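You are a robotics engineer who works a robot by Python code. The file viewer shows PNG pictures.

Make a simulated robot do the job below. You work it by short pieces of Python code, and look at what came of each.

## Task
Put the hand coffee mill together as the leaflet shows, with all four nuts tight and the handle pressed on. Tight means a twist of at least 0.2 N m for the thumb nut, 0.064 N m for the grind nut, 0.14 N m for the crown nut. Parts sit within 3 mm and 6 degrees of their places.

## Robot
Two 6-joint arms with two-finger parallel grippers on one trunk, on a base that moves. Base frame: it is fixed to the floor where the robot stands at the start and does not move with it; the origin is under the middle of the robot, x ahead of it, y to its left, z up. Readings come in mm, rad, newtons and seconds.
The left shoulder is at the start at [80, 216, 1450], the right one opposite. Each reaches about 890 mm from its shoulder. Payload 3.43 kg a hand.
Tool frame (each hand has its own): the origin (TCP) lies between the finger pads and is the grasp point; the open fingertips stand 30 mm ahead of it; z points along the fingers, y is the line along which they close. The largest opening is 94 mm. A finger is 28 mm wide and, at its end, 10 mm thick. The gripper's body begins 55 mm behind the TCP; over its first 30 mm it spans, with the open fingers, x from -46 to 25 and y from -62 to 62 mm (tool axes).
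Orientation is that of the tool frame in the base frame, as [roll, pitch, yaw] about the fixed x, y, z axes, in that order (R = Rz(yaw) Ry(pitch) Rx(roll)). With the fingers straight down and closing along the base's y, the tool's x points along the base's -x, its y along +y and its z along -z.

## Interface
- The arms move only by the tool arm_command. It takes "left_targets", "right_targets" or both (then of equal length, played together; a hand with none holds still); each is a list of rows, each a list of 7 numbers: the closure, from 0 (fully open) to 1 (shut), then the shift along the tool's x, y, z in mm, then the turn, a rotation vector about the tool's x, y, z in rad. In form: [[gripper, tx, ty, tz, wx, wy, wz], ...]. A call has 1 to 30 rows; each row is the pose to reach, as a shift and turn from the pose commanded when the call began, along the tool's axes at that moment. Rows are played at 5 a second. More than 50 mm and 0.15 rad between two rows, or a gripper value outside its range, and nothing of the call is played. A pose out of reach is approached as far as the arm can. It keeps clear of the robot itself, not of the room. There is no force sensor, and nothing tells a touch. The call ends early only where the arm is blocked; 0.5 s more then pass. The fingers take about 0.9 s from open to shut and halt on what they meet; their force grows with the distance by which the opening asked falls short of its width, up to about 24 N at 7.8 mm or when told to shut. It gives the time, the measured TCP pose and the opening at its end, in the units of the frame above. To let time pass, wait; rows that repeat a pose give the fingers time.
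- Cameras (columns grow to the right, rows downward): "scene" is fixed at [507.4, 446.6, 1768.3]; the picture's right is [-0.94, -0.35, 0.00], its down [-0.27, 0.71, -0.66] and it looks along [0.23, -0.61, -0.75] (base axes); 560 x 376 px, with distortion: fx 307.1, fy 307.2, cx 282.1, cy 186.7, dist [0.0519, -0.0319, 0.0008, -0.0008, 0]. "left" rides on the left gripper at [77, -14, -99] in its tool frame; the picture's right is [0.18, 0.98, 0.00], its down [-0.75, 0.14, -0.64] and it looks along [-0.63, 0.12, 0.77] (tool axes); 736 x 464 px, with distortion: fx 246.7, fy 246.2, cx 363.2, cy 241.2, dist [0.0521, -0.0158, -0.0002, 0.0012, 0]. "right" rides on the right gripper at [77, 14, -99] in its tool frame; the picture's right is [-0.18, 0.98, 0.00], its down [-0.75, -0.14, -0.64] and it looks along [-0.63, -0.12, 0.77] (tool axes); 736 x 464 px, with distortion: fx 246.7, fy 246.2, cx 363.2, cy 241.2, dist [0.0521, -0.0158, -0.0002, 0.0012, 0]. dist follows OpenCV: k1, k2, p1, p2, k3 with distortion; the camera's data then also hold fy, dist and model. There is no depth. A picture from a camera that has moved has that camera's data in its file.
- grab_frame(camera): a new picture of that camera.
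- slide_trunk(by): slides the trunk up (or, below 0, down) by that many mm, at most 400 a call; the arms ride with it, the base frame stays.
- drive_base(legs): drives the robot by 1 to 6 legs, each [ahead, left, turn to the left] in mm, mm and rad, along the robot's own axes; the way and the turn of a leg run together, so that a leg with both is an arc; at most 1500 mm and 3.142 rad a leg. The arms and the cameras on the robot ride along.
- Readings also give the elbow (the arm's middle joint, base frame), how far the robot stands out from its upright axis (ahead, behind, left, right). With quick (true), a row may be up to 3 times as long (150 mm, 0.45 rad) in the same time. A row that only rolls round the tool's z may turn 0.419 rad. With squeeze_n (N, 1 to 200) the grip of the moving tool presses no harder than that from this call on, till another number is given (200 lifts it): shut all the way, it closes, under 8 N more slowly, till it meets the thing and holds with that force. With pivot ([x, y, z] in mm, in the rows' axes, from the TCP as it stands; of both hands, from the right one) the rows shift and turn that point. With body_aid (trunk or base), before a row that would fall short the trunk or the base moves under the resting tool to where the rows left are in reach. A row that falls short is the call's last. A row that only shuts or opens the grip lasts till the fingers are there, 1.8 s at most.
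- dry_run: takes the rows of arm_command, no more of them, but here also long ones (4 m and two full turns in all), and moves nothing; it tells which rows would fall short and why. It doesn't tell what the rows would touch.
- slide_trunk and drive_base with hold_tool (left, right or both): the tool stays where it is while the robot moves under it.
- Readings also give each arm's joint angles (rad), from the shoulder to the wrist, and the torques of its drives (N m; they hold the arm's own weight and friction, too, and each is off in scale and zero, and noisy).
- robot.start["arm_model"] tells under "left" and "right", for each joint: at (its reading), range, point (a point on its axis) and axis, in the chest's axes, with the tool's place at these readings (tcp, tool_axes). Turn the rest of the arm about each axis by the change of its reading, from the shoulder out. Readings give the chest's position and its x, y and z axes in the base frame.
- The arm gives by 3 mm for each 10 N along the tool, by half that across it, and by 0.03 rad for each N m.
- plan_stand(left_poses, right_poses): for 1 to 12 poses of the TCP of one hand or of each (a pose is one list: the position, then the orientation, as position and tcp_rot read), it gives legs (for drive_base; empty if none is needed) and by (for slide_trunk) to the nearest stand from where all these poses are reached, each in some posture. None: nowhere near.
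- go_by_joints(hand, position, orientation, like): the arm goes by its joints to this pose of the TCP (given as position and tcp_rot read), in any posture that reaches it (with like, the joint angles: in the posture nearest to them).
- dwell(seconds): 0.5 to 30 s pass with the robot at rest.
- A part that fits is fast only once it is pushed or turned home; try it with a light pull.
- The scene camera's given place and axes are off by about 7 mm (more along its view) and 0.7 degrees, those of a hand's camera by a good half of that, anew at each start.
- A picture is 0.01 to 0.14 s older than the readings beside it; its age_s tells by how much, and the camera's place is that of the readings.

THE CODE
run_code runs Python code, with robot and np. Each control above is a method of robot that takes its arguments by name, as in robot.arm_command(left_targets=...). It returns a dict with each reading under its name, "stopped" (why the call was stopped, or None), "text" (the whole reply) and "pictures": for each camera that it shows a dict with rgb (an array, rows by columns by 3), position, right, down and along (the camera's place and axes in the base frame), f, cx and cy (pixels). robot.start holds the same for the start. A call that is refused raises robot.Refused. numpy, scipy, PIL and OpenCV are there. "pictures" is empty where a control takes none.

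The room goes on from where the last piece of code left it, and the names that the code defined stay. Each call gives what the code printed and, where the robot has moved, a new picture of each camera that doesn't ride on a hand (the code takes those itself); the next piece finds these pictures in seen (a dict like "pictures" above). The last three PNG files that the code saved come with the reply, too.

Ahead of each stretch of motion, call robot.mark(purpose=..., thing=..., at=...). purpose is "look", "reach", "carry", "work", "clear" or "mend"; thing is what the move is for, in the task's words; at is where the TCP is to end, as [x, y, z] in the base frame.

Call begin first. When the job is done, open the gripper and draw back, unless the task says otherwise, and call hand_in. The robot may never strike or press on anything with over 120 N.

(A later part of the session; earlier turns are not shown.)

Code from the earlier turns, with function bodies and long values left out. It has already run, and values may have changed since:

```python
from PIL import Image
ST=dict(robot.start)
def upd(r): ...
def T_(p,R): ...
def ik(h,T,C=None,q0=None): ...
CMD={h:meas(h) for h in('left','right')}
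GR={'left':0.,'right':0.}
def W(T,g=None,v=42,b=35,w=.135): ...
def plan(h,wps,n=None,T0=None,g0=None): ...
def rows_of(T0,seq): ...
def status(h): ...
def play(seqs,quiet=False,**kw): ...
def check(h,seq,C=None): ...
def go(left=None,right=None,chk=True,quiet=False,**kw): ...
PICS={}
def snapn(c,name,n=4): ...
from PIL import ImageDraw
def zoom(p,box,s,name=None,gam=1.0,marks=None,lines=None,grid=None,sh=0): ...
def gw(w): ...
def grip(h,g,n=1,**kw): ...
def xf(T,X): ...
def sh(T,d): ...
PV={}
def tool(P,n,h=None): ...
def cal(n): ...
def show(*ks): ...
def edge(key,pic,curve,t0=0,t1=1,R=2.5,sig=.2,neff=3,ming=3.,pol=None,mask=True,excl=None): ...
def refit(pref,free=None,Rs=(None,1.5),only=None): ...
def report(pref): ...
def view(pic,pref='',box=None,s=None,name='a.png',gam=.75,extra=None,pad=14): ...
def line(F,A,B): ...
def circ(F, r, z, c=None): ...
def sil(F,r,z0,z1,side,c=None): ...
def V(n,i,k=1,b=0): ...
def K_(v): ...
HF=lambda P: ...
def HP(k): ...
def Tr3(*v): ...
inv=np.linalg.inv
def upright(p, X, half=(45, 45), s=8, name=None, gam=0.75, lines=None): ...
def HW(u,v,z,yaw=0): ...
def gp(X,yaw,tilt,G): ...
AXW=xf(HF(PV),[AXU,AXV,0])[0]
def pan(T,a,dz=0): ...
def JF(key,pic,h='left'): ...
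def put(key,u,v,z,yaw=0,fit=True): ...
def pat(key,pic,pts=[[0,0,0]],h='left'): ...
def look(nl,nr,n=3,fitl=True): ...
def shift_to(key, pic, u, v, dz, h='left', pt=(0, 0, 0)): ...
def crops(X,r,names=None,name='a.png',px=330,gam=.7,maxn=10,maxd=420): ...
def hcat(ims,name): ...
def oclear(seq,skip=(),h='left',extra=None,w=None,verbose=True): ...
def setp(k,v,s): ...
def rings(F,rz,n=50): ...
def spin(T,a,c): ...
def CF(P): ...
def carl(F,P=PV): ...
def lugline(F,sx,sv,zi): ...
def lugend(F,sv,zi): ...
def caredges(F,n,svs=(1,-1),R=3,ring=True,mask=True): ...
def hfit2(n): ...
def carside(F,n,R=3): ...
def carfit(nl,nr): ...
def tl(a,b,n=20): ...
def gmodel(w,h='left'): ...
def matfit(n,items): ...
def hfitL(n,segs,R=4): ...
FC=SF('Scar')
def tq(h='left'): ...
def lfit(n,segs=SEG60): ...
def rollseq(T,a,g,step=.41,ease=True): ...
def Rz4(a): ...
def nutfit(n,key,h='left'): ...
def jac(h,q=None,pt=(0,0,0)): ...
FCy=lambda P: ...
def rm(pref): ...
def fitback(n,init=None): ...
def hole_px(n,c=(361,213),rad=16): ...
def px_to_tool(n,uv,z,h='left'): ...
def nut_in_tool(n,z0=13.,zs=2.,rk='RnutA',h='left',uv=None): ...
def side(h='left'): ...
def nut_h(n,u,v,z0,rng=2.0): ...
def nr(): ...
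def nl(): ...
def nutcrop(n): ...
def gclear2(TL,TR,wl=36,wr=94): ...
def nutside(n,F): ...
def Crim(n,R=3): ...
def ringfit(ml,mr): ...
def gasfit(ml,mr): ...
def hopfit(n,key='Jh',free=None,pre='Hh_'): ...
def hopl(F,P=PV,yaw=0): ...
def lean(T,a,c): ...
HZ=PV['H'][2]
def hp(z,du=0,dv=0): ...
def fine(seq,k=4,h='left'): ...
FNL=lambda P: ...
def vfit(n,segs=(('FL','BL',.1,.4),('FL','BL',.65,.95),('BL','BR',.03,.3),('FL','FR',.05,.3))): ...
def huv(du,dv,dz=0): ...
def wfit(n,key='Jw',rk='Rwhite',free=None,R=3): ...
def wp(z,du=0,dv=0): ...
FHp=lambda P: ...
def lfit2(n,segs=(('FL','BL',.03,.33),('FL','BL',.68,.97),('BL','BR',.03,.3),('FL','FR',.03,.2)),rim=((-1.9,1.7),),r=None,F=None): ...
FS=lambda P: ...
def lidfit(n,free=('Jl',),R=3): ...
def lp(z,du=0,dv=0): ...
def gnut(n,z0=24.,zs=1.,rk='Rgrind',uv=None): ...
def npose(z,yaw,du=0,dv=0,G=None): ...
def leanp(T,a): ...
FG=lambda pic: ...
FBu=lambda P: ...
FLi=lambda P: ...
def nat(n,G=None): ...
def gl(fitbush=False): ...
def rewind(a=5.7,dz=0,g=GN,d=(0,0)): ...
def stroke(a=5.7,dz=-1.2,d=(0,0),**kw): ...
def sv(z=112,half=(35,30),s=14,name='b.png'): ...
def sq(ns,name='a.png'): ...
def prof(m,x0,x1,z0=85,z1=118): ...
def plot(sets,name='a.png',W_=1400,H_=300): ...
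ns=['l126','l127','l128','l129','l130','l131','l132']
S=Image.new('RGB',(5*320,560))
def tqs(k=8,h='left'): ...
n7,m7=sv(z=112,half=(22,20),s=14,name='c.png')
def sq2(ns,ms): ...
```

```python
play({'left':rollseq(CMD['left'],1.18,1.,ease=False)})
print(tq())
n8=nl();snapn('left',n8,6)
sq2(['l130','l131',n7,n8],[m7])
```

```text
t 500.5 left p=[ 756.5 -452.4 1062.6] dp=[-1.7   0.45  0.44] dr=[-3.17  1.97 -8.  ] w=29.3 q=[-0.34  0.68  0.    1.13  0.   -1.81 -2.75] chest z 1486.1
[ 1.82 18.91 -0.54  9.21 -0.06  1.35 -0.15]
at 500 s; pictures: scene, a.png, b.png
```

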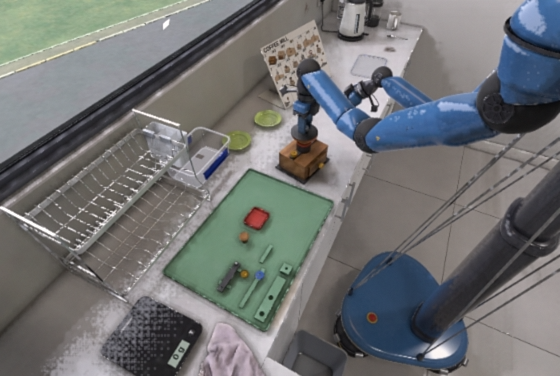

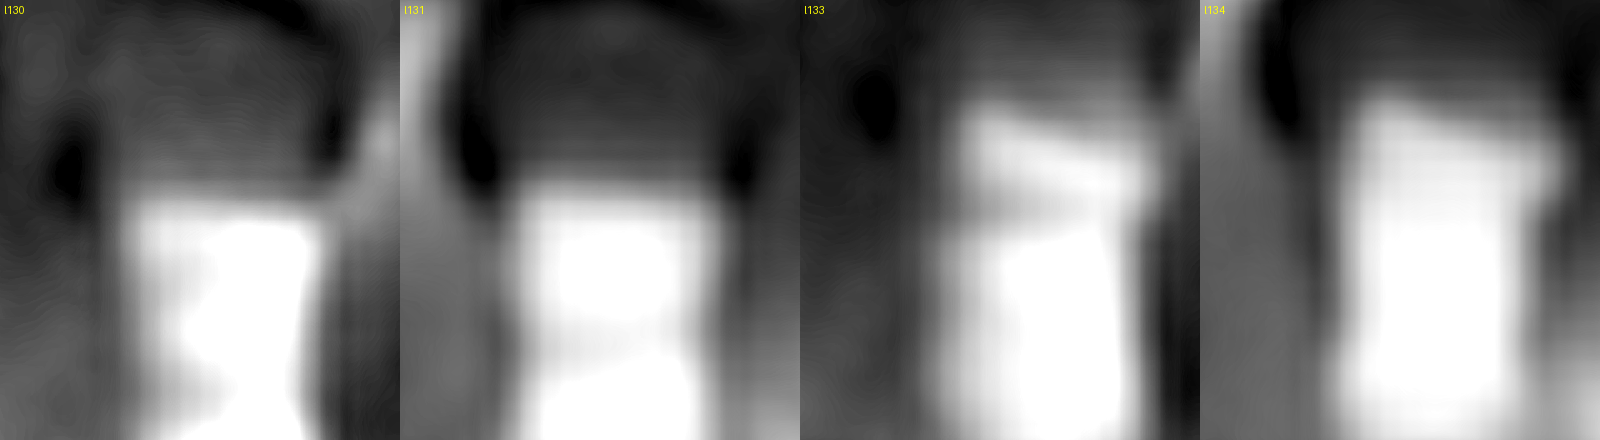

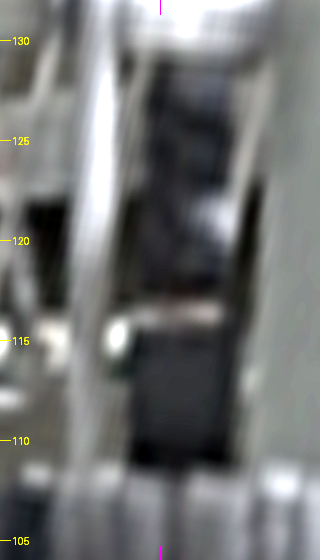

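```python
def hpose(tip,az,pitch=0.,camup=False):
    z=np.array([np.cos(az)*np.cos(pitch),np.sin(az)*np.cos(pitch),-np.sin(pitch)]);y=np.array([-np.sin(az),np.cos(az),0.])*(-1 if camup else 1);x=np.cross(y,z)
    return T_(np.array(tip,float)-30*z,np.c_[x,y,z])
az=np.arctan2(CMD['left'][1,0],CMD['left'][0,0]);print('left x azimuth',az)
A=np.array([AXW[0],AXW[1],HZ+124.])
for past in (-60,-30,-15,-5,4,30):
    T=hpose(A+past*np.array([np.cos(az),np.sin(az),0]),az)
    Tq=T@Tr3(0,0,-60)
    rows=rows_of(CMD['right'],[(sh(Tq,(0,-40,0)),gw(6)),(Tq,gw(6)),(T,gw(6))])
    print(past,round(ik('right',T)[1],1),round(gclear2(CMD['left'],T),1),robot.dry_run(right_targets=rows)['text'][:330])
```

```text
left x azimuth -0.27999999999999947
-60 0.0 50.0 every row is in reach
-30 0.0 22.2 every row is in reach
-15 0.0 13.0 every row is in reach
-5 0.0 12.6 every row is in reach
4 0.0 12.5 every row is in reach
30 0.0 12.6 every row is in reach
at 500 s; pictures: scene
```

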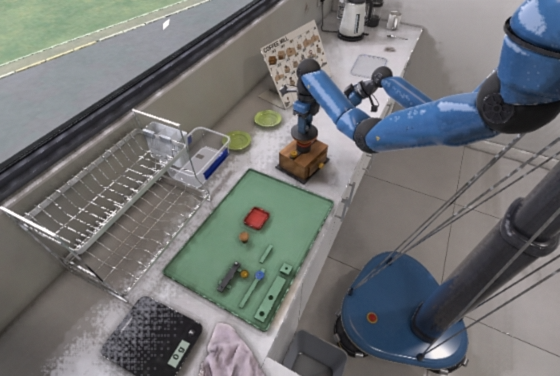

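```python
for d in ((0,20,0),(0,0,70),(0,0,110)):
    T=sh(hpose(A+10*np.array([np.cos(az),np.sin(az),0]),az),d);Tq=T@Tr3(0,0,-80)
    rows=rows_of(CMD['right'],[(Tq,gw(6)),(T,gw(6))])
    print(d,robot.dry_run(right_targets=rows)['text'][:400])
T=hpose(A+4*np.array([np.cos(az),np.sin(az),0]),az);print(ik('right',T),ST['right_elbow'] if 'right_elbow' in ST else [k for k in ST])
```

```text
(0, 20, 0) every row is in reach
(0, 0, 70) every row is in reach
(0, 0, 110) right hand would fall short: row 1, 2 (row 1: the arm would meet the other arm; short by 6.0 mm and 0.017 rad; the last pose is in reach with the trunk moved by -200.0 mm; with body_aid the robot looks for a place from which the rows are in reach)
(array([-0.62,  0.09,  0.  ,  1.37,  1.41,  0.58, -1.38]), np.float64(2.5336843090211887e-13)) [248.4, -535.2, 1132.5]
at 500 s; pictures: scene
```

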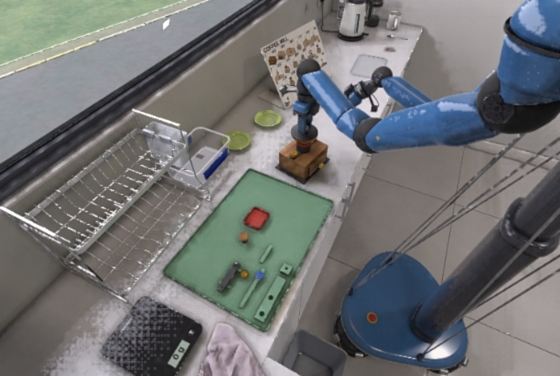

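```python
from scipy.spatial import cKDTree
def fmodel(w,h):
    P=[]
    for s_ in(-1,1):
        for z in np.arange(30,-55,-1.5):
            th=10 if z>2 else 15.5
            for x in np.linspace(-14,14,20):
                P+=[[x,s_*w/2,z],[x,s_*(w/2+th),z]]
                if z==30 or abs(x)==14: P+=[[x,s_*(w/2+y),z] for y in np.linspace(0,th,8)]
    return np.array(P)
def rn(az,back=0.,pitch=.52,dz=0.):
    # right hand on the grind nut: middle of the fingertips' end 2.5 mm past the axis, 102.2 above the housing
    T=hpose(np.array([AXW[0],AXW[1],HZ+102.2+dz])+huv(-.3,-.3)+2.5*np.array([np.cos(az),np.sin(az),0]),az,pitch);return T@Tr3(0,0,-back)
AZL=.77
TLp=gp(np.array([AXW[0],AXW[1],HZ+122])+huv(-.2,-.2),AZL-np.pi,0,(-12,.3,30.3))
ML=xf(TLp@Tr3(-2,.3,.3),fmodel(4.4,'left'));tree=cKDTree(ML)
for az in (1.29,1.1,.9,.77,.6,.4,.24):
    T=rn(az);MR=xf(T,fmodel(28.9,'right'));q,e=ik('right',T)
    print(az,'finger gap',tree.query(MR)[0].min().round(1),'lowest',(MR[:,2].min()-HZ).round(1),'bodies',cKDTree(xf(TLp,gmodel(5)[-420:])).query(xf(T,gmodel(29,'right')[-420:]))[0].min().round(0),q,round(e,1))
print(CMD['left'][:3,3],TLp[:3,3],ik('left',TLp))
```

```text
1.29 finger gap 1.7 lowest 90.1 bodies 37.0 [-0.06  0.61  0.    0.89  1.05 -1.53 -1.62] 0.0
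1.1 finger gap 2.4 lowest 90.1 bodies 38.0 [-0.07  0.47  0.    1.14  1.04 -1.41 -1.44] 0.0
0.9 finger gap 2.1 lowest 90.1 bodies 39.0 [-0.1   0.34  0.    1.33  0.98 -1.26 -1.25] 0.0
0.77 finger gap 2.2 lowest 90.1 bodies 41.0 [-0.12  0.28  0.    1.43  0.91 -1.15 -1.13] 0.0
0.6 finger gap 2.0 lowest 90.1 bodies 39.0 [-0.17  0.2   0.    1.53  0.79 -1.   -0.94] 0.0
0.4 finger gap 2.4 lowest 90.1 bodies 38.0 [-0.25  0.13  0.    1.62  0.57 -0.84 -0.66] 0.0
0.24 finger gap 1.8 lowest 90.1 bodies 37.0 [-0.33  0.1   0.    1.66  0.32 -0.75 -0.36] 0.0
[ 758.2  -452.85 1062.16] [ 764.37 -442.8  1087.2 ] (array([-0.33,  0.7 ,  0.  ,  1.17,  0.  , -1.87, -1.71]), np.float64(5.166225272658474e-13))
at 500 s; pictures: none, as the robot has not moved
```

```python
grip('left',gw(41),squeeze_n=200,quiet=True)
Tm=gp(np.array([AXW[0],AXW[1],HZ+116])+huv(.3,-.2),AZL-np.pi-.35,0,(-2,.3,30.3))
wl=[W(Tm,g=gw(41),b=4,v=8),W(TLp,g=gw(16),v=8)]
Tr=rn(1.29,45,dz=1.)
wr=[W(sh(rn(1.0,110),(0,0,10)),g=gw(70),b=30),W(Tr,g=gw(44),v=25)]
sr=plan('right',wr);oclear(fine(sr,h='right'),h='right');print(check('right',sr))
N=max(len(sr),len(plan('left',wl)));print(N,robot.dry_run(left_targets=rows_of(CMD['left'],plan('left',wl,N)),right_targets=rows_of(CMD['right'],plan('right',wr,N)))['text'][:300])
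```

```text
48 rows {}
(np.float64(1.4501417131051e-11), 7, array([ 0.01,  0.6 ,  0.  ,  1.  ,  1.05, -1.64, -1.58]))
12 every row is in reach
at 501 s; pictures: scene
```

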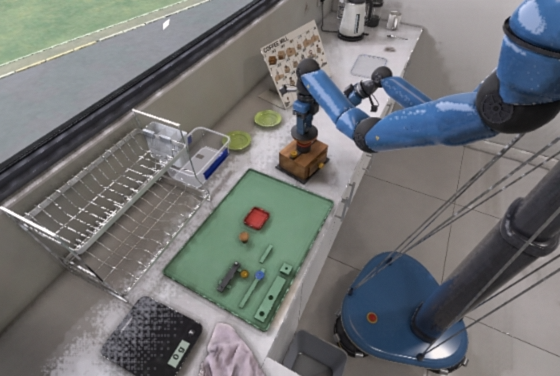

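```python
robot.mark(purpose='reach',thing='shaft and grind nut',at=[float(x) for x in TLp[:3,3]])
go(left=wl,right=wr)
n=nl();m=nr();look(n,m);print(n,m)
Image.fromarray(PICS[m]['rgb']).resize((1472,928),Image.BICUBIC).save('a.png')
Image.fromarray(PICS[n]['rgb']).resize((1472,928),Image.BICUBIC).save('b.png')
```

```text
t 504.4 left p=[ 763.1 -441.3 1085.1] dp=[-1.27  1.5  -2.1 ] dr=[-2.61 -3.91 -4.  ] w=16.0 q=[-0.33  0.68  0.    1.2   0.   -1.88 -1.71] chest z 1485.3
t 504.4 right p=[ 735.6 -512.6 1076.2] dp=[-2.89 -1.03  0.84] dr=[ 0.55  1.18 -0.16] w=44.2 q=[ 0.01  0.59  0.    1.01  1.05 -1.64 -1.58] chest z 1485.3
l135 r111
at 504 s; pictures: scene, a.png, b.png
```

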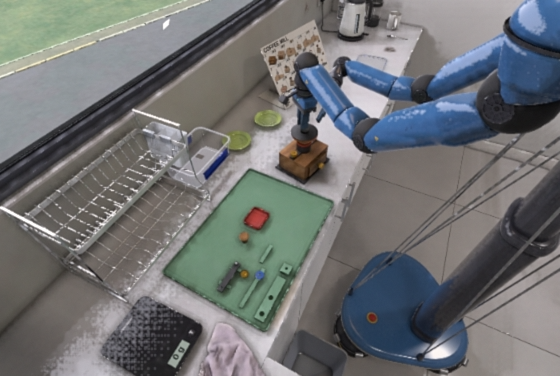

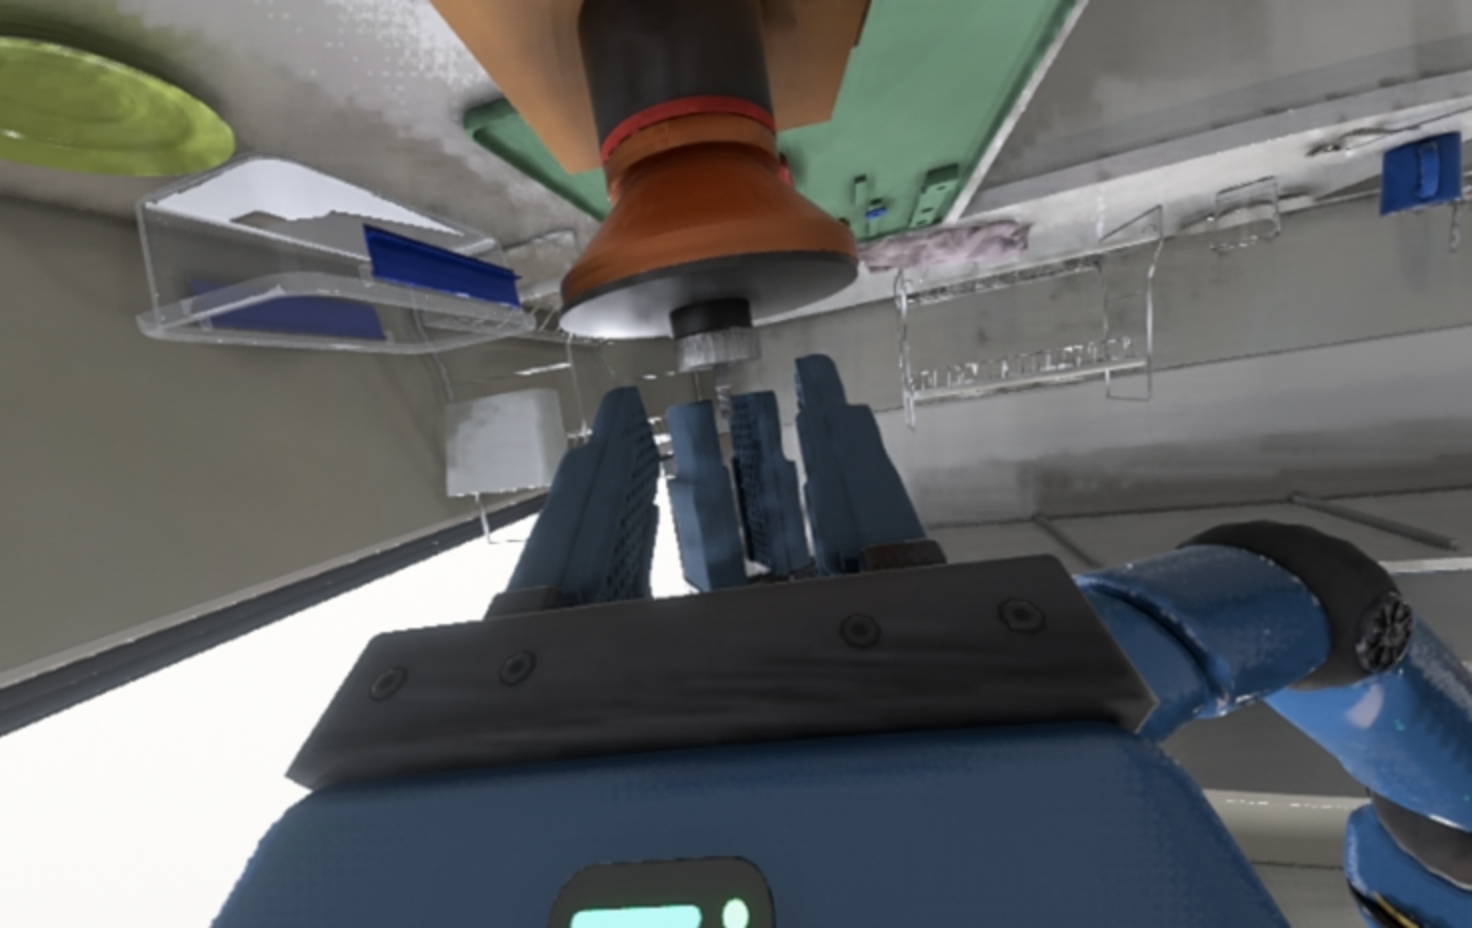

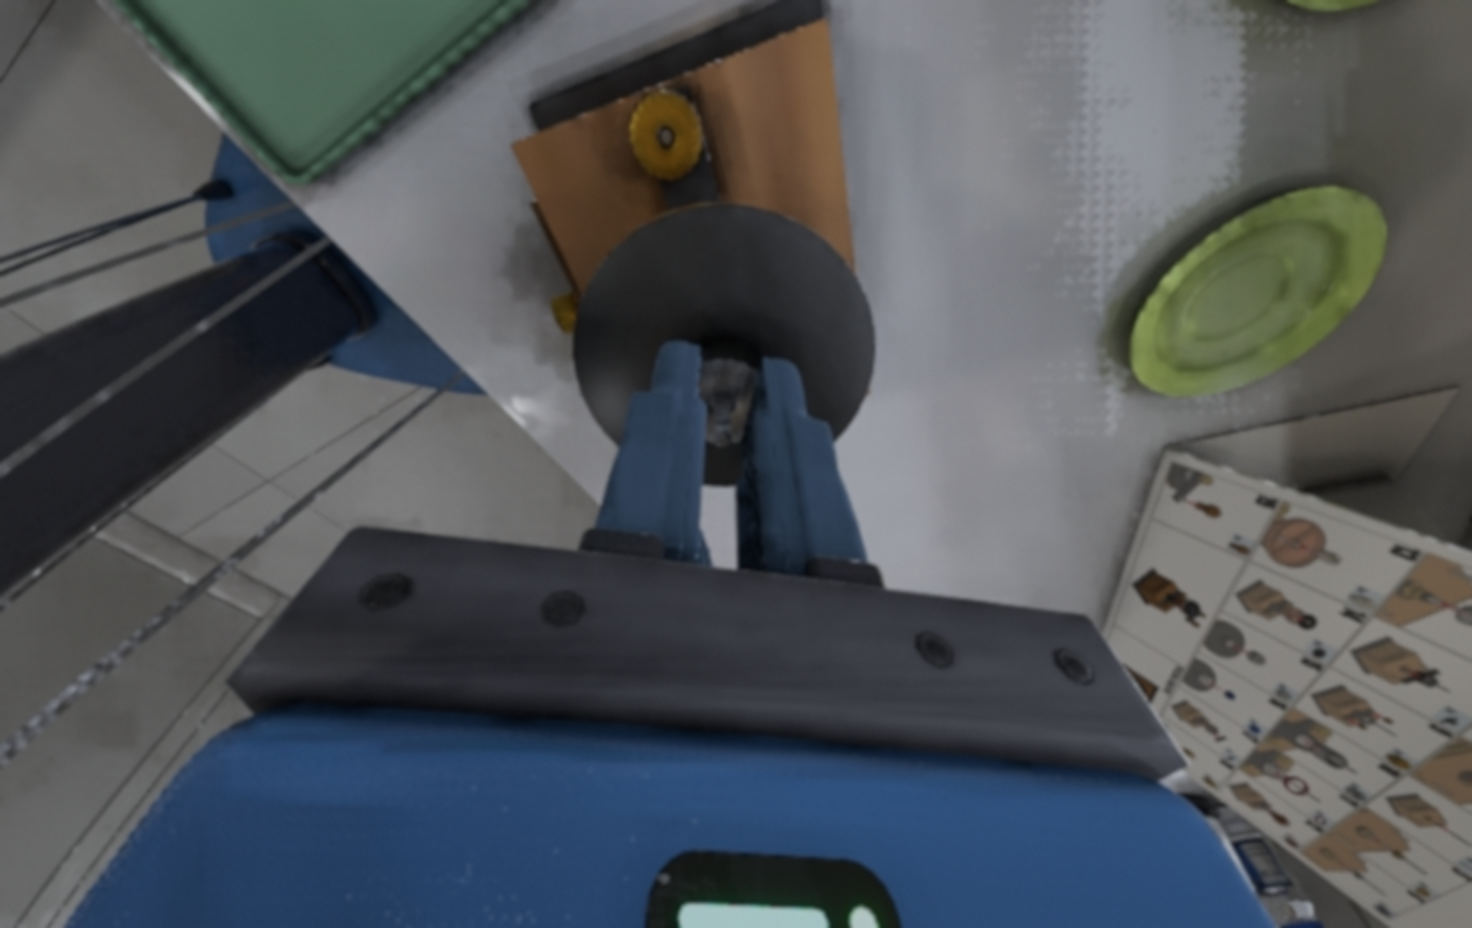

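```python
n,m='l135','r111'
lfit2(n,segs=(('FL','BL',.03,.35),('FL','BL',.68,.97),('BL','BR',.03,.4),('FL','FR',.03,.17)),rim=((-1.9,1.9),),r=V('Qlid',0),F=FLi)
print('shaft tip in left tool',xf(inv(tool(PV,n)),xf(HF(PV),[.6,0,129.5])),'tips z',nat(n,(-12,.3,30.3)))
def rfit(m,segs=(('FL','BL',.02,.2),('FL','BL',.88,.98),('FL','FR',.03,.3),('BL','BR',.03,.4))):
    for i,(a,b,t0,t1) in enumerate(segs): edge(f'He_{m}_{i}',m,line(HF,HP(a),HP(b)),t0,t1,R=4)
    for s_ in(-1,1): edge(f'He_{m}_c{s_}',m,sil(FS,V('Cs',0),K_(12),K_(34),s_),0,1,R=4,neff=4)
    edge(f'He_{m}_g',m,circ(FS,K_(30),K_(37.0)),-1.2,1.2,R=3,neff=3)
    edge(f'He_{m}_l',m,circ(FLi,V('Qlid',0),K_(0)),1.3,2.6,R=3,neff=3);edge(f'He_{m}_k',m,circ(FLi,V('Qlid',0),K_(0)),-2.6,-1.3,R=3,neff=3)
    refit('He_'+m+'_',free=['d_'+m+'r'],Rs=(None,3,2,1.5));report('He_'+m);show('d_'+m+'r')
print(PV['Cs'],PV['FC'] if 'FC' in PV else xf(inv(HF(PV)),FC(PV)[:3,3]))
rfit(m)
view(m,'He_',box=(200,0,480,260),extra=rings(FS,((16,97.6),(16,108.3),(2.5,129.5))),name='a.png')
view(n,'none',box=(320,150,410,250),extra=rings(lambda P:HW(.6,0,0),((16,108.3),(2.5,129.5))),name='b.png',s=9,gam=.6)
```

```text
Traceback (most recent call last):
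  File "code249", line 2, in <module>
    lfit2(n,segs=(('FL','BL',.03,.35),('FL','BL',.68,.97),('BL','BR',.03,.4),('FL','FR',.03,.17)),rim=((-1.9,1.9),),r=V('Qlid',0),F=FLi)
    ~~~~~^^^^^^^^^^^^^^^^^^^^^^^^^^^^^^^^^^^^^^^^^^^^^^^^^^^^^^^^^^^^^^^^^^^^^^^^^^^^^^^^^^^^^^^^^^^^^^^^^^^^^^^^^^^^^^^^^^^^^^^^^^^^^^^
  File "code200", line 5, in lfit2
    refit('He_'+n+'_',free=['d_'+n+'l'],Rs=(None,2,1.5));report('He_'+n);show('d_'+n+'l')
    ~~~~~^^^^^^^^^^^^^^^^^^^^^^^^^^^^^^^^^^^^^^^^^^^^^^^
  File "code51", line 108, in refit
    solve(free=free,only=only)
    ~~~~~^^^^^^^^^^^^^^^^^^^^^
  File "code51", line 36, in solve
    if 'keys' not in o: t=Tr(PV);ores(o,t);o['keys']=sorted(t.k)
                          ~~^^^^
TypeError: 'numpy.ndarray' object is not callable
at 504 s; pictures: none, as the robot has not moved
```

```python
TRr=Tr
class Tr(dict):
    def __init__(s,d): super().__init__(d);s.k=set()
    def __getitem__(s,k): s.k.add(k);return dict.__getitem__(s,k)
    def get(s,k,d=None):
        if k in s: return s[k]
        return d
n,m='l135','r111'
lfit2(n,segs=(('FL','BL',.03,.35),('FL','BL',.68,.97),('BL','BR',.03,.4),('FL','FR',.03,.17)),rim=((-1.9,1.9),),r=V('Qlid',0),F=FLi)
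print('shaft tip in left tool',xf(inv(tool(PV,n)),xf(HF(PV),[.6,0,129.5])),'tips z',nat(n,(-12,.3,30.3)))
def rfit(m,segs=(('FL','BL',.02,.2),('FL','BL',.88,.98),('FL','FR',.03,.3),('BL','BR',.03,.4))):
    for i,(a,b,t0,t1) in enumerate(segs): edge(f'He_{m}_{i}',m,line(HF,HP(a),HP(b)),t0,t1,R=4)
    for s_ in(-1,1): edge(f'He_{m}_c{s_}',m,sil(FS,V('Cs',0),K_(12),K_(34),s_),0,1,R=4,neff=4)
    edge(f'He_{m}_g',m,circ(FS,K_(30),K_(37.0)),-1.2,1.2,R=3,neff=3)
    edge(f'He_{m}_l',m,circ(FLi,V('Qlid',0),K_(0)),1.3,2.6,R=3,neff=3);edge(f'He_{m}_k',m,circ(FLi,V('Qlid',0),K_(0)),-2.6,-1.3,R=3,neff=3)
    refit('He_'+m+'_',free=['d_'+m+'r'],Rs=(None,3,2,1.5));report('He_'+m);show('d_'+m+'r')
print(PV['Cs'],xf(inv(HF(PV)),FC(PV)[:3,3]))
rfit(m)
view(m,'He_',box=(200,0,480,260),extra=rings(FS,((16,97.6),(16,108.3),(2.5,129.5))),name='a.png')
view(n,'none',box=(320,150,410,250),extra=rings(lambda P:HW(.6,0,0),((16,108.3),(2.5,129.5))),name='b.png',s=9,gam=.6)
```

```text
He_l135_0:33 +0.02/0.41 | He_l135_1:36 -0.03/0.36 | He_l135_2:50 -0.13/0.19 | He_l135_3:21 +0.09/0.34 | He_l135_rim0:16 -0.48/1.19
d_l135l [-1.1   1.56 -1.03 -1.75  0.18  0.09] +- [0.19 0.21 0.26 1.27 1.2  0.96]
shaft tip in left tool [[-11.88   1.06  21.47]] tips z [ -0.09   0.23 120.66]
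[ 29.75  24.15 -35.42  76.88  11.05 -28.08  66.07   3.25] [[ 0.67  0.48 36.26]]
He_r111_0:16 +0.13/0.11 | He_r111_1:8 +0.01/0.15 | He_r111_2:22 +0.08/0.10 | He_r111_3:31 +0.22/0.15 | He_r111_c-1:25 -0.15/0.29 | He_r111_c1:25 +0.30/0.13 | He_r111_g:50 -0.35/0.24 | He_r111_l:28 -0.59/0.92 | He_r111_k:27 -0.44/0.52
d_r111r [ 0.07 -0.06  0.2  -2.65  5.73  0.2 ] +- [0.12 0.14 0.19 1.   0.76 0.92]
at 504 s; pictures: a.png, b.png
```

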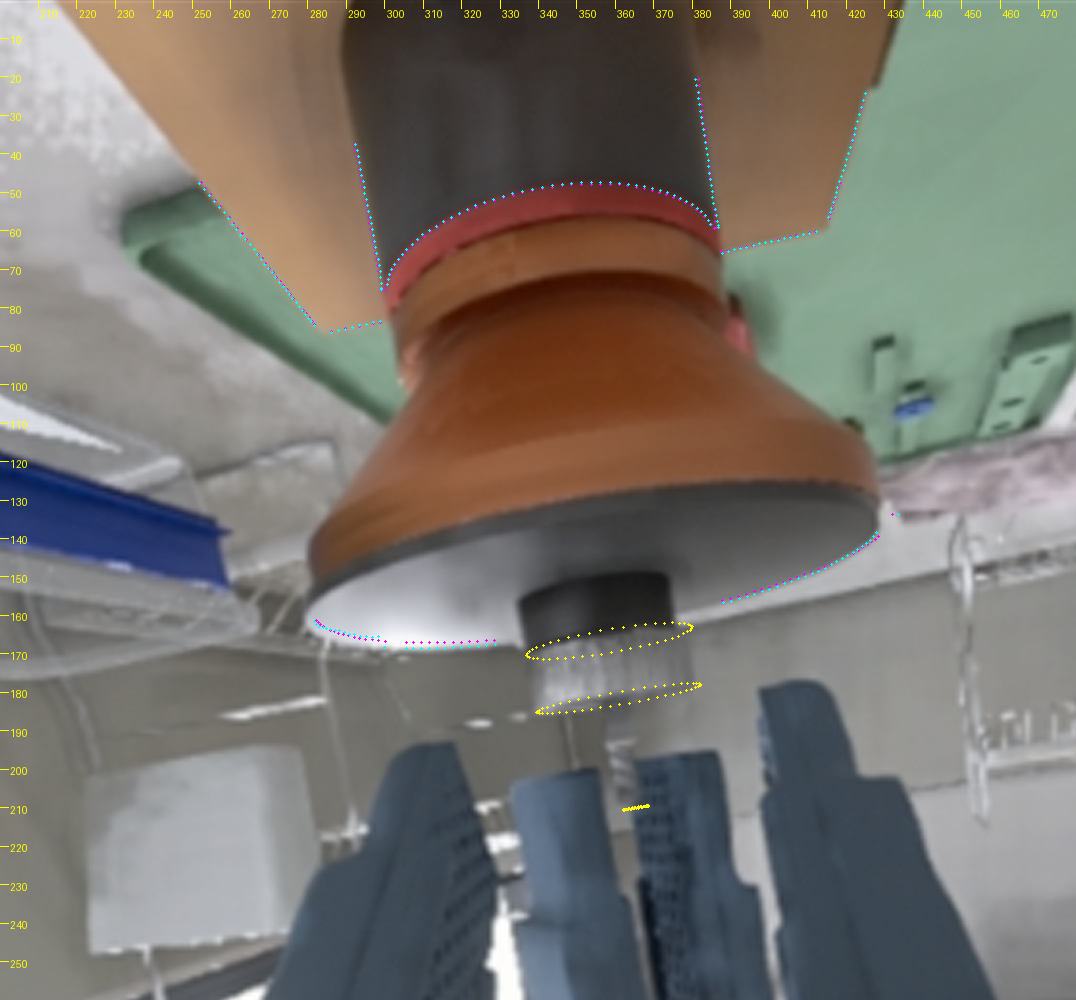

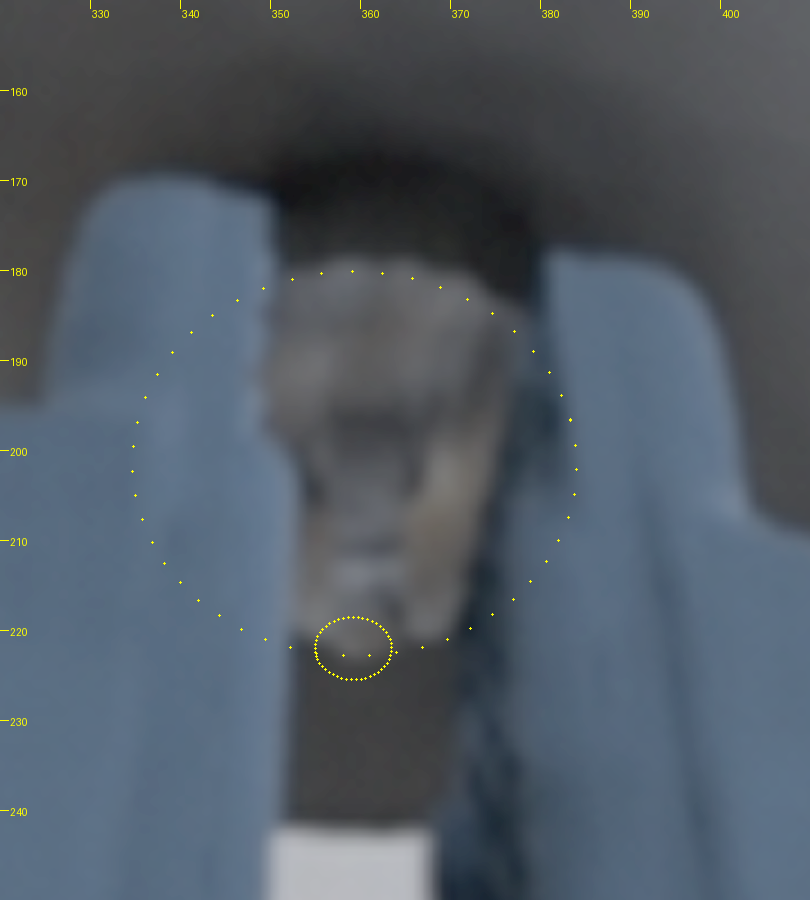

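```python
def fout(w):
    P=[];u=np.linspace(0,1,12)[:,None]
    for s_ in(-1,1):
        c=np.array([[-14,s_*w/2,30],[14,s_*w/2,30],[14,s_*(w/2+10),30],[-14,s_*(w/2+10),30]])
        for i in range(4): P+=list(c[i]+(c[(i+1)%4]-c[i])*u);P+=list(c[i]+np.array([0,0,-28])*u)
    return np.array(P)
m='r111'
view(m,'none',box=(270,150,450,260),extra=[xf(tool(PV,m),fout(44.2)),xf(tool(PV,m,'left')@Tr3(-2,.3,.3),fout(16))],name='a.png')
Tfit=tool(PV,m);print(xf(inv(HF(PV)),xf(Tfit,[0,0,30])),xf(inv(HF(PV)),xf(CMD['right'],[0,0,30])),xf(inv(Tfit),xf(HF(PV),[.5,0,102.2])))
```

```text
[[  1.47 -39.01 125.36]] [[  2.44 -36.75 125.56]] [[ 0.49 -0.96 75.36]]
at 504 s; pictures: a.png
```

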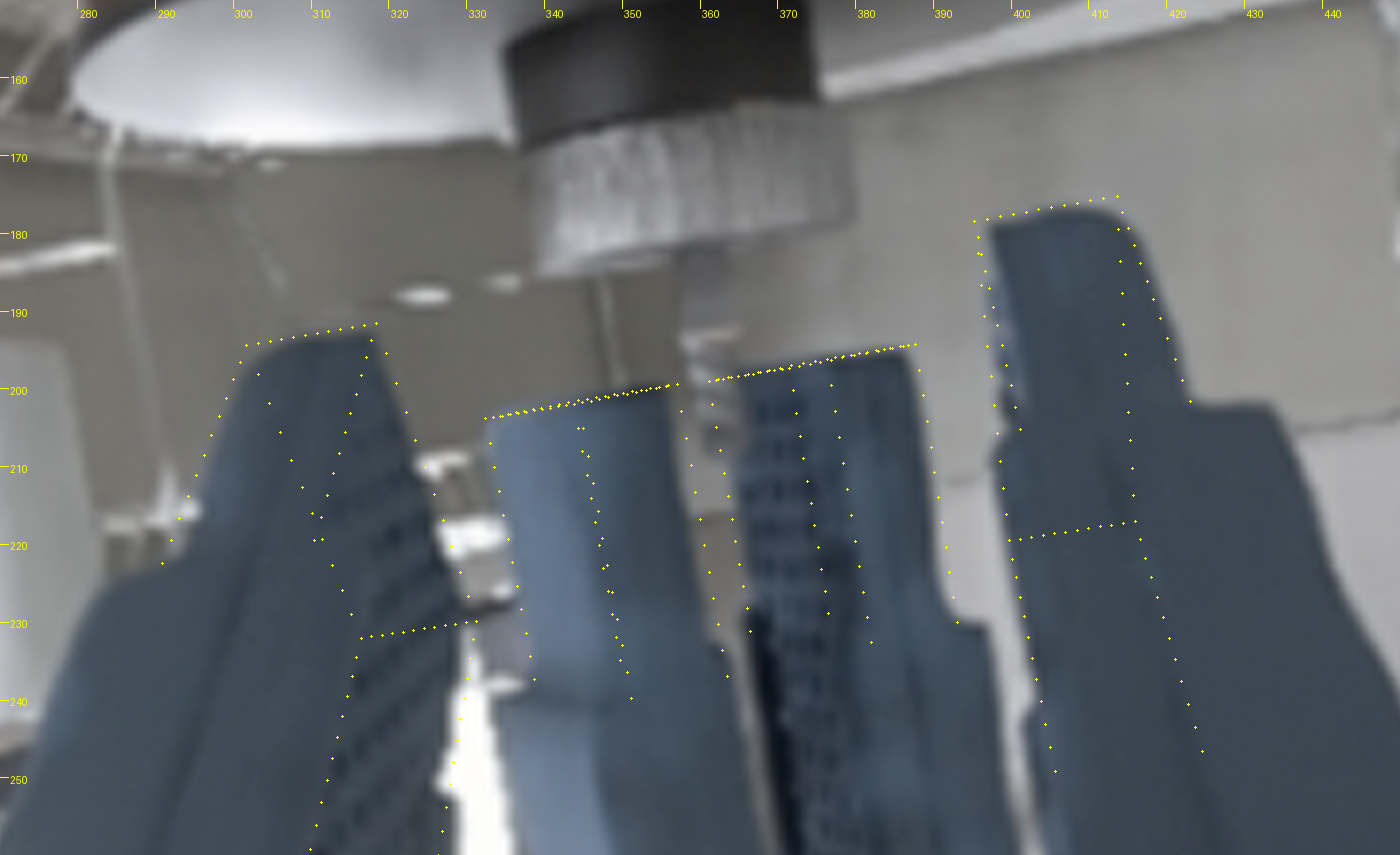

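```python
TL2=sh(CMD['left']@Tr3(0,.7,0),(0,0,1.2))
TR2=CMD['right']@Tr3(-1.0,-.96,47.0)
sr=plan('right',[W(TR2,g=gw(42),v=11)])
sl=[(TL2,gw(12)),(TL2,gw(9))]+[(TL2,1.)]*(len(sr)-2)
play({'left':sl,'right':sr})
n=nl();m=nr();look(n,m);print(n,m,tq())
rfit(m,segs=(('FL','BL',.02,.1),('FL','FR',.03,.15),('BL','BR',.03,.15)))
print('nut axis in right tool',xf(inv(tool(PV,m)),xf(HF(PV),[.5,0,102.2])),'lower corner z',xf(inv(HF(PV)),xf(tool(PV,m),[14,0,30])))
upright(cal(m),[AXW[0],AXW[1],HZ+108],(45,30),12,'a.png')
zoom(PICS[n],(290,130,440,270),7,'b.png',gam=.7)
```

```text
t 506.2 left p=[ 763.7 -443.2 1087.4] dp=[-1.15  0.1  -1.  ] dr=[-1.17 -2.52 -4.  ] w=3.7 q=[-0.33  0.69  0.    1.19  0.   -1.88 -1.71] chest z 1485.3
t 506.2 right p=[ 750.2 -472.7 1052.5] dp=[-0.65 -0.53 -0.38] dr=[2.75 1.57 1.58] w=41.9 q=[-0.07  0.6   0.    0.92  1.05 -1.54 -1.61] chest z 1485.3
l136 r112 [ 1.89 17.3  -0.4   8.87  0.09  0.12 -0.06]
He_r112_0:8 +0.11/0.07 | He_r112_1:10 +0.09/0.09 | He_r112_2:10 +0.19/0.06 | He_r112_c-1:33 -0.17/0.39 | He_r112_c1:33 +0.26/0.14 | He_r112_g:50 -0.32/0.31 | He_r112_l:10 -0.34/0.99 | He_r112_k:31 -0.87/0.57
d_r112r [-0.42  0.46 -0.33 -3.55  5.6  -0.52] +- [0.07 0.09 0.14 0.85 0.8  1.16]
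nut axis in right tool [[ 1.82  0.82 28.23]] lower corner z [[ 1.51 -4.51 90.76]]
at 506 s; pictures: scene, a.png, b.png
```

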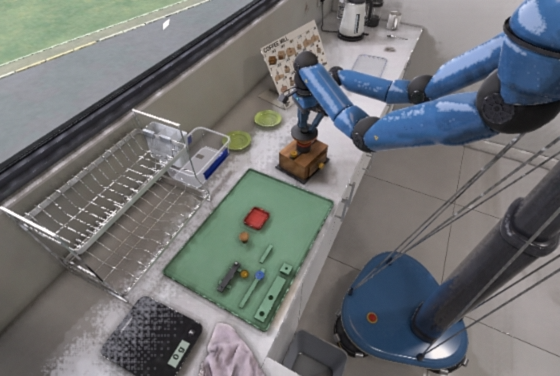

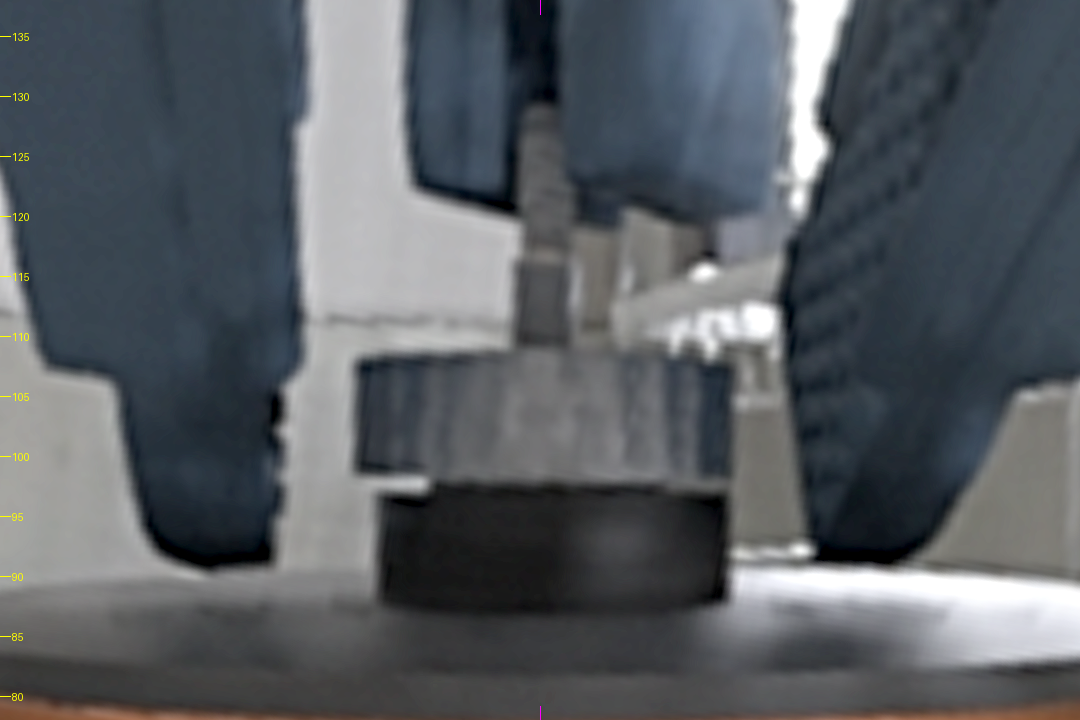

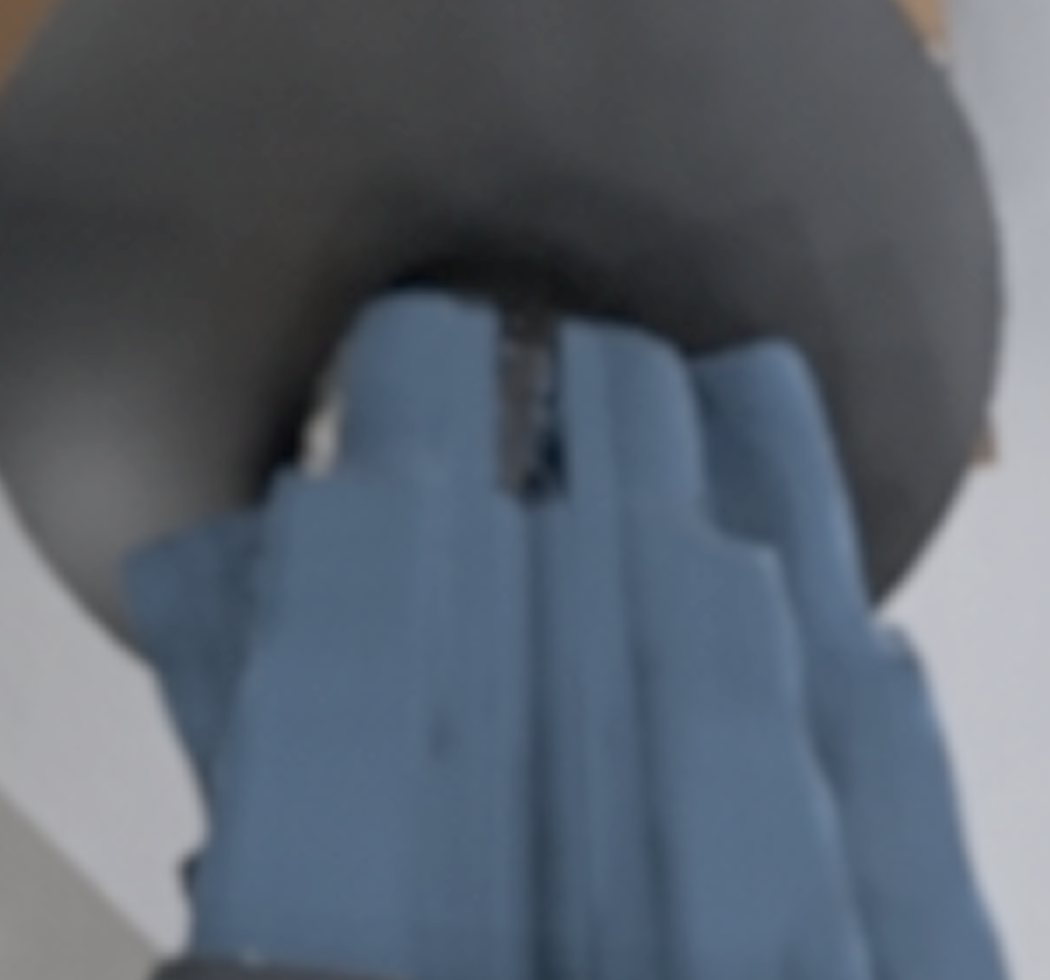

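```python
T=CMD['right']@Tr3(-.3,.7,.6)
play({'right':[(T,gw(38)),(T,gw(34))]},quiet=True)
grip('right',1.)
n=nl();m=nr();look(n,m);print(n,m,tq())
rfit(m,segs=(('FL','BL',.02,.1),('FL','FR',.03,.15),('BL','BR',.03,.15)))
Pn=xf(inv(tool(PV,m)),xf(HF(PV),[.5,0,102.2]))[0];print('nut axis in right tool',Pn)
upright(cal(m),[AXW[0],AXW[1],HZ+108],(30,25),16,'a.png')
```

```text
t 507.8 right p=[ 750.2 -474.2 1052. ] dp=[-0.17 -2.87 -0.84] dr=[ 3.85  1.76 -2.55] w=28.8 q=[-0.07  0.6   0.    0.92  1.05 -1.54 -1.61] chest z 1485.3
l137 r113 [ 1.63 18.05 -0.22  8.45  0.08  0.44 -0.05]
He_r113_0:8 -0.09/0.07 | He_r113_1:10 +0.27/0.14 | He_r113_2:10 -0.05/0.07 | He_r113_c-1:33 -0.03/0.35 | He_r113_c1:33 +0.10/0.28 | He_r113_g:6 -0.73/0.77 | He_r113_l:34 -0.24/0.20 | He_r113_k:37 -0.03/0.45
d_r113r [ 0.49  0.82 -0.08 -3.78 -2.11  3.05] +- [0.13 0.09 0.16 0.88 1.   1.09]
nut axis in right tool [ 0.83  1.25 28.18]
at 508 s; pictures: scene, a.png
```

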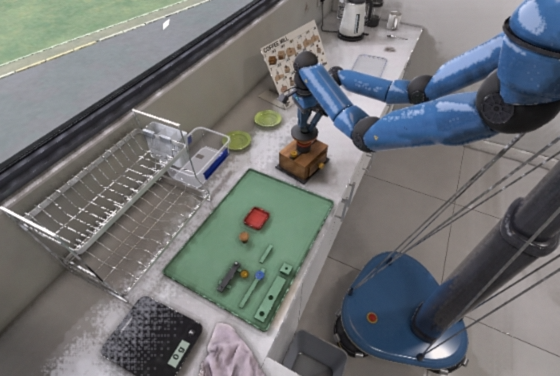

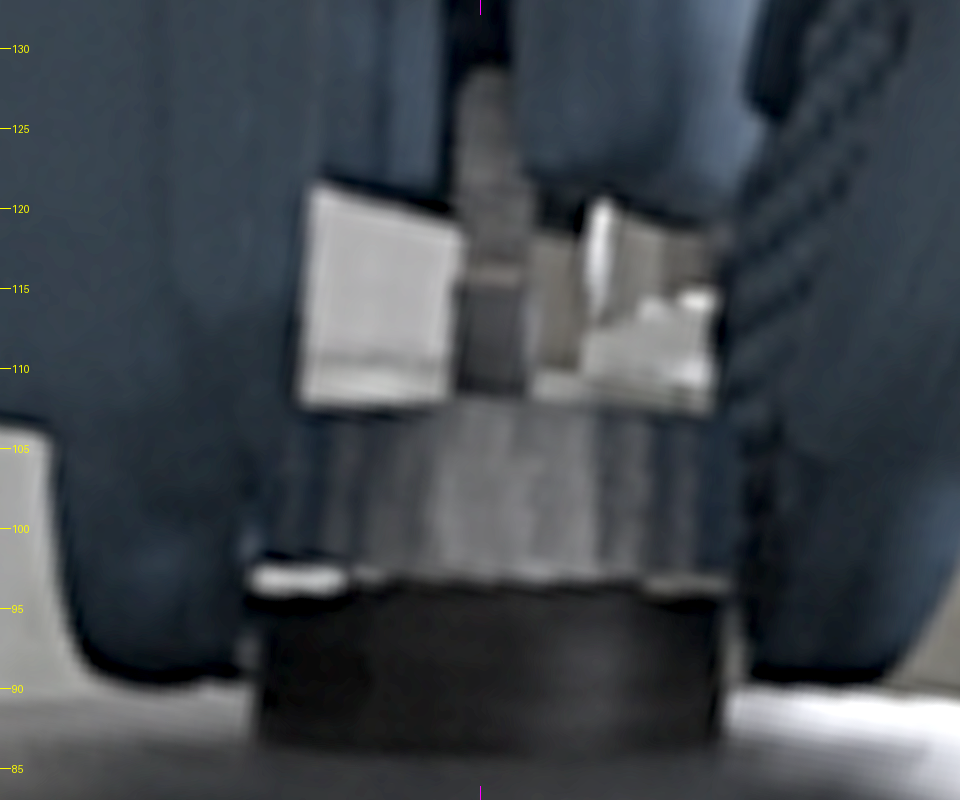

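```python
robot.mark(purpose='work',thing='grind nut',at=[float(x) for x in CMD['right'][:3,3]])
Pc=xf(CMD['right'],[1.1,.2,28])[0]
def swing(a,h='right',c=None,step=.09):
    k=int(np.ceil(abs(a)/step))+1;w=np.ones(k);w[0]=w[-1]=.5
    return [(spin(CMD[h],x,Pc if c is None else c),GR[h]) for x in np.cumsum(w)/w.sum()*a]
play({'right':swing(-.52)})
print(tq(),status('left'))
n=nl();m=nr();look(n,m);print(n,m)
upright(cal(m),[AXW[0],AXW[1],HZ+108],(30,25),16,'a.png')
L=tqs(5)
```

```text
t 509.7 right p=[ 738.1 -466.7 1053.1] dp=[-1.74 -1.57  0.26] dr=[-2.21 -2.43 -5.13] w=28.8 q=[-0.13  0.27  0.    1.45  0.9  -1.15 -1.11] chest z 1485.3
[ 2.11 18.31 -0.1   8.87  0.12  1.02 -0.05] left p=[ 763.3 -442.9 1087.3] dp=[-1.55  0.4  -1.1 ] dr=[-0.24  2.55 -6.  ] w=3.6 q=[-0.33  0.69  0.    1.19  0.   -1.88 -1.72]
l138 r114
q7 [ 0.01 -0.04 -0.07 -0.1  -0.09] mean -0.058 +- 0.018
at 512 s; pictures: scene, a.png
```

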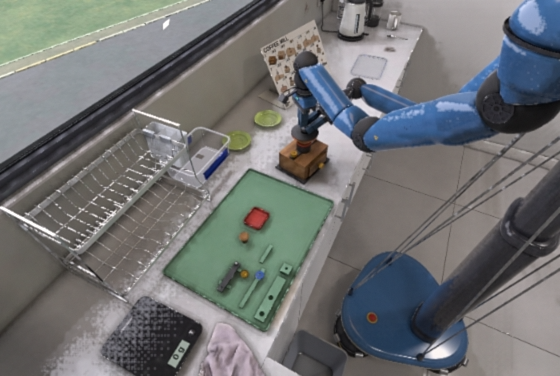

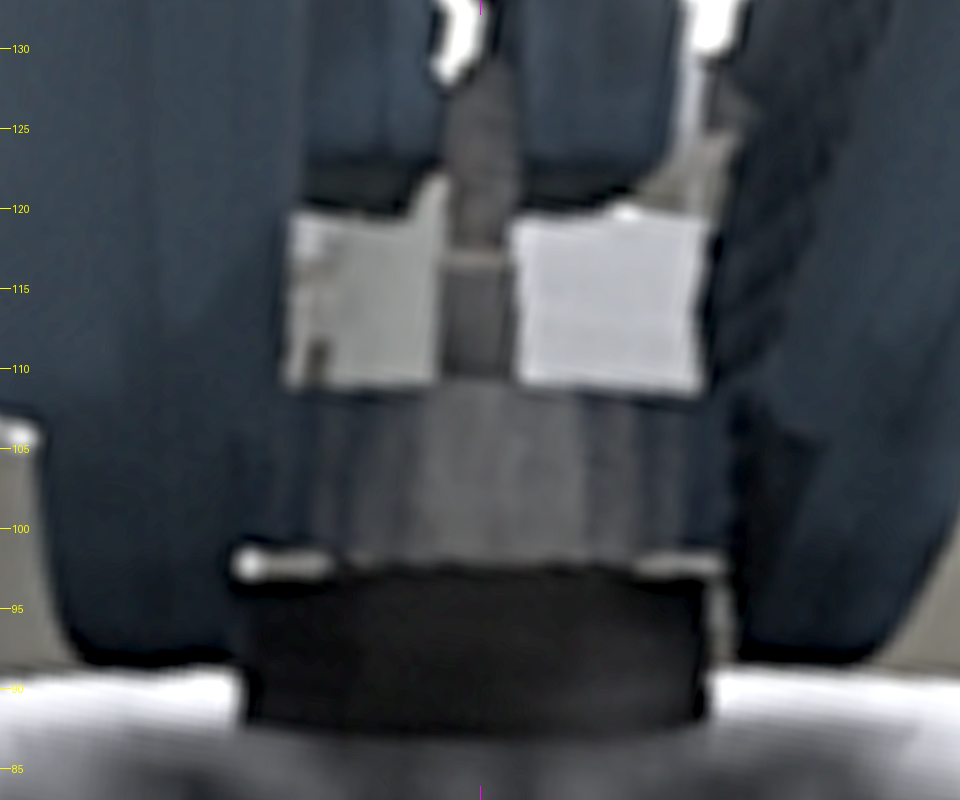

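```python
play({'right':swing(-.5)})
print(tq(),status('left'))
n=nl();m=nr();look(n,m);print(n,m)
L=tqs(5);print(L.mean(0))
S=Image.new('RGB',(3*480,640))
for i,mm in enumerate(('r113','r114',m)): S.paste(upright(cal(mm),[AXW[0],AXW[1],HZ+114],(12,16),20),(i*480,0))
S.save('a.png')
```

```text
t 513.9 right p=[ 733.  -456.4 1052.2] dp=[-0.92 -1.42 -0.64] dr=[-3.3  -2.18  0.  ] w=28.8 q=[-0.32  0.1   0.    1.67  0.35 -0.77 -0.41] chest z 1485.3
[ 1.91 18.22 -0.72  8.77  0.24  1.01 -0.01] left p=[ 763.4 -442.8 1087.3] dp=[-1.45  0.5  -1.1 ] dr=[ 1.15  1.11 -6.  ] w=3.6 q=[-0.33  0.69  0.    1.19  0.   -1.88 -1.72]
l139 r115
q7 [-0.06 -0.02 -0.08 -0.05 -0.04] mean -0.05 +- 0.009
[ 1.79 18.48 -0.24  8.32  0.2   0.93 -0.05]
at 516 s; pictures: scene, a.png
```

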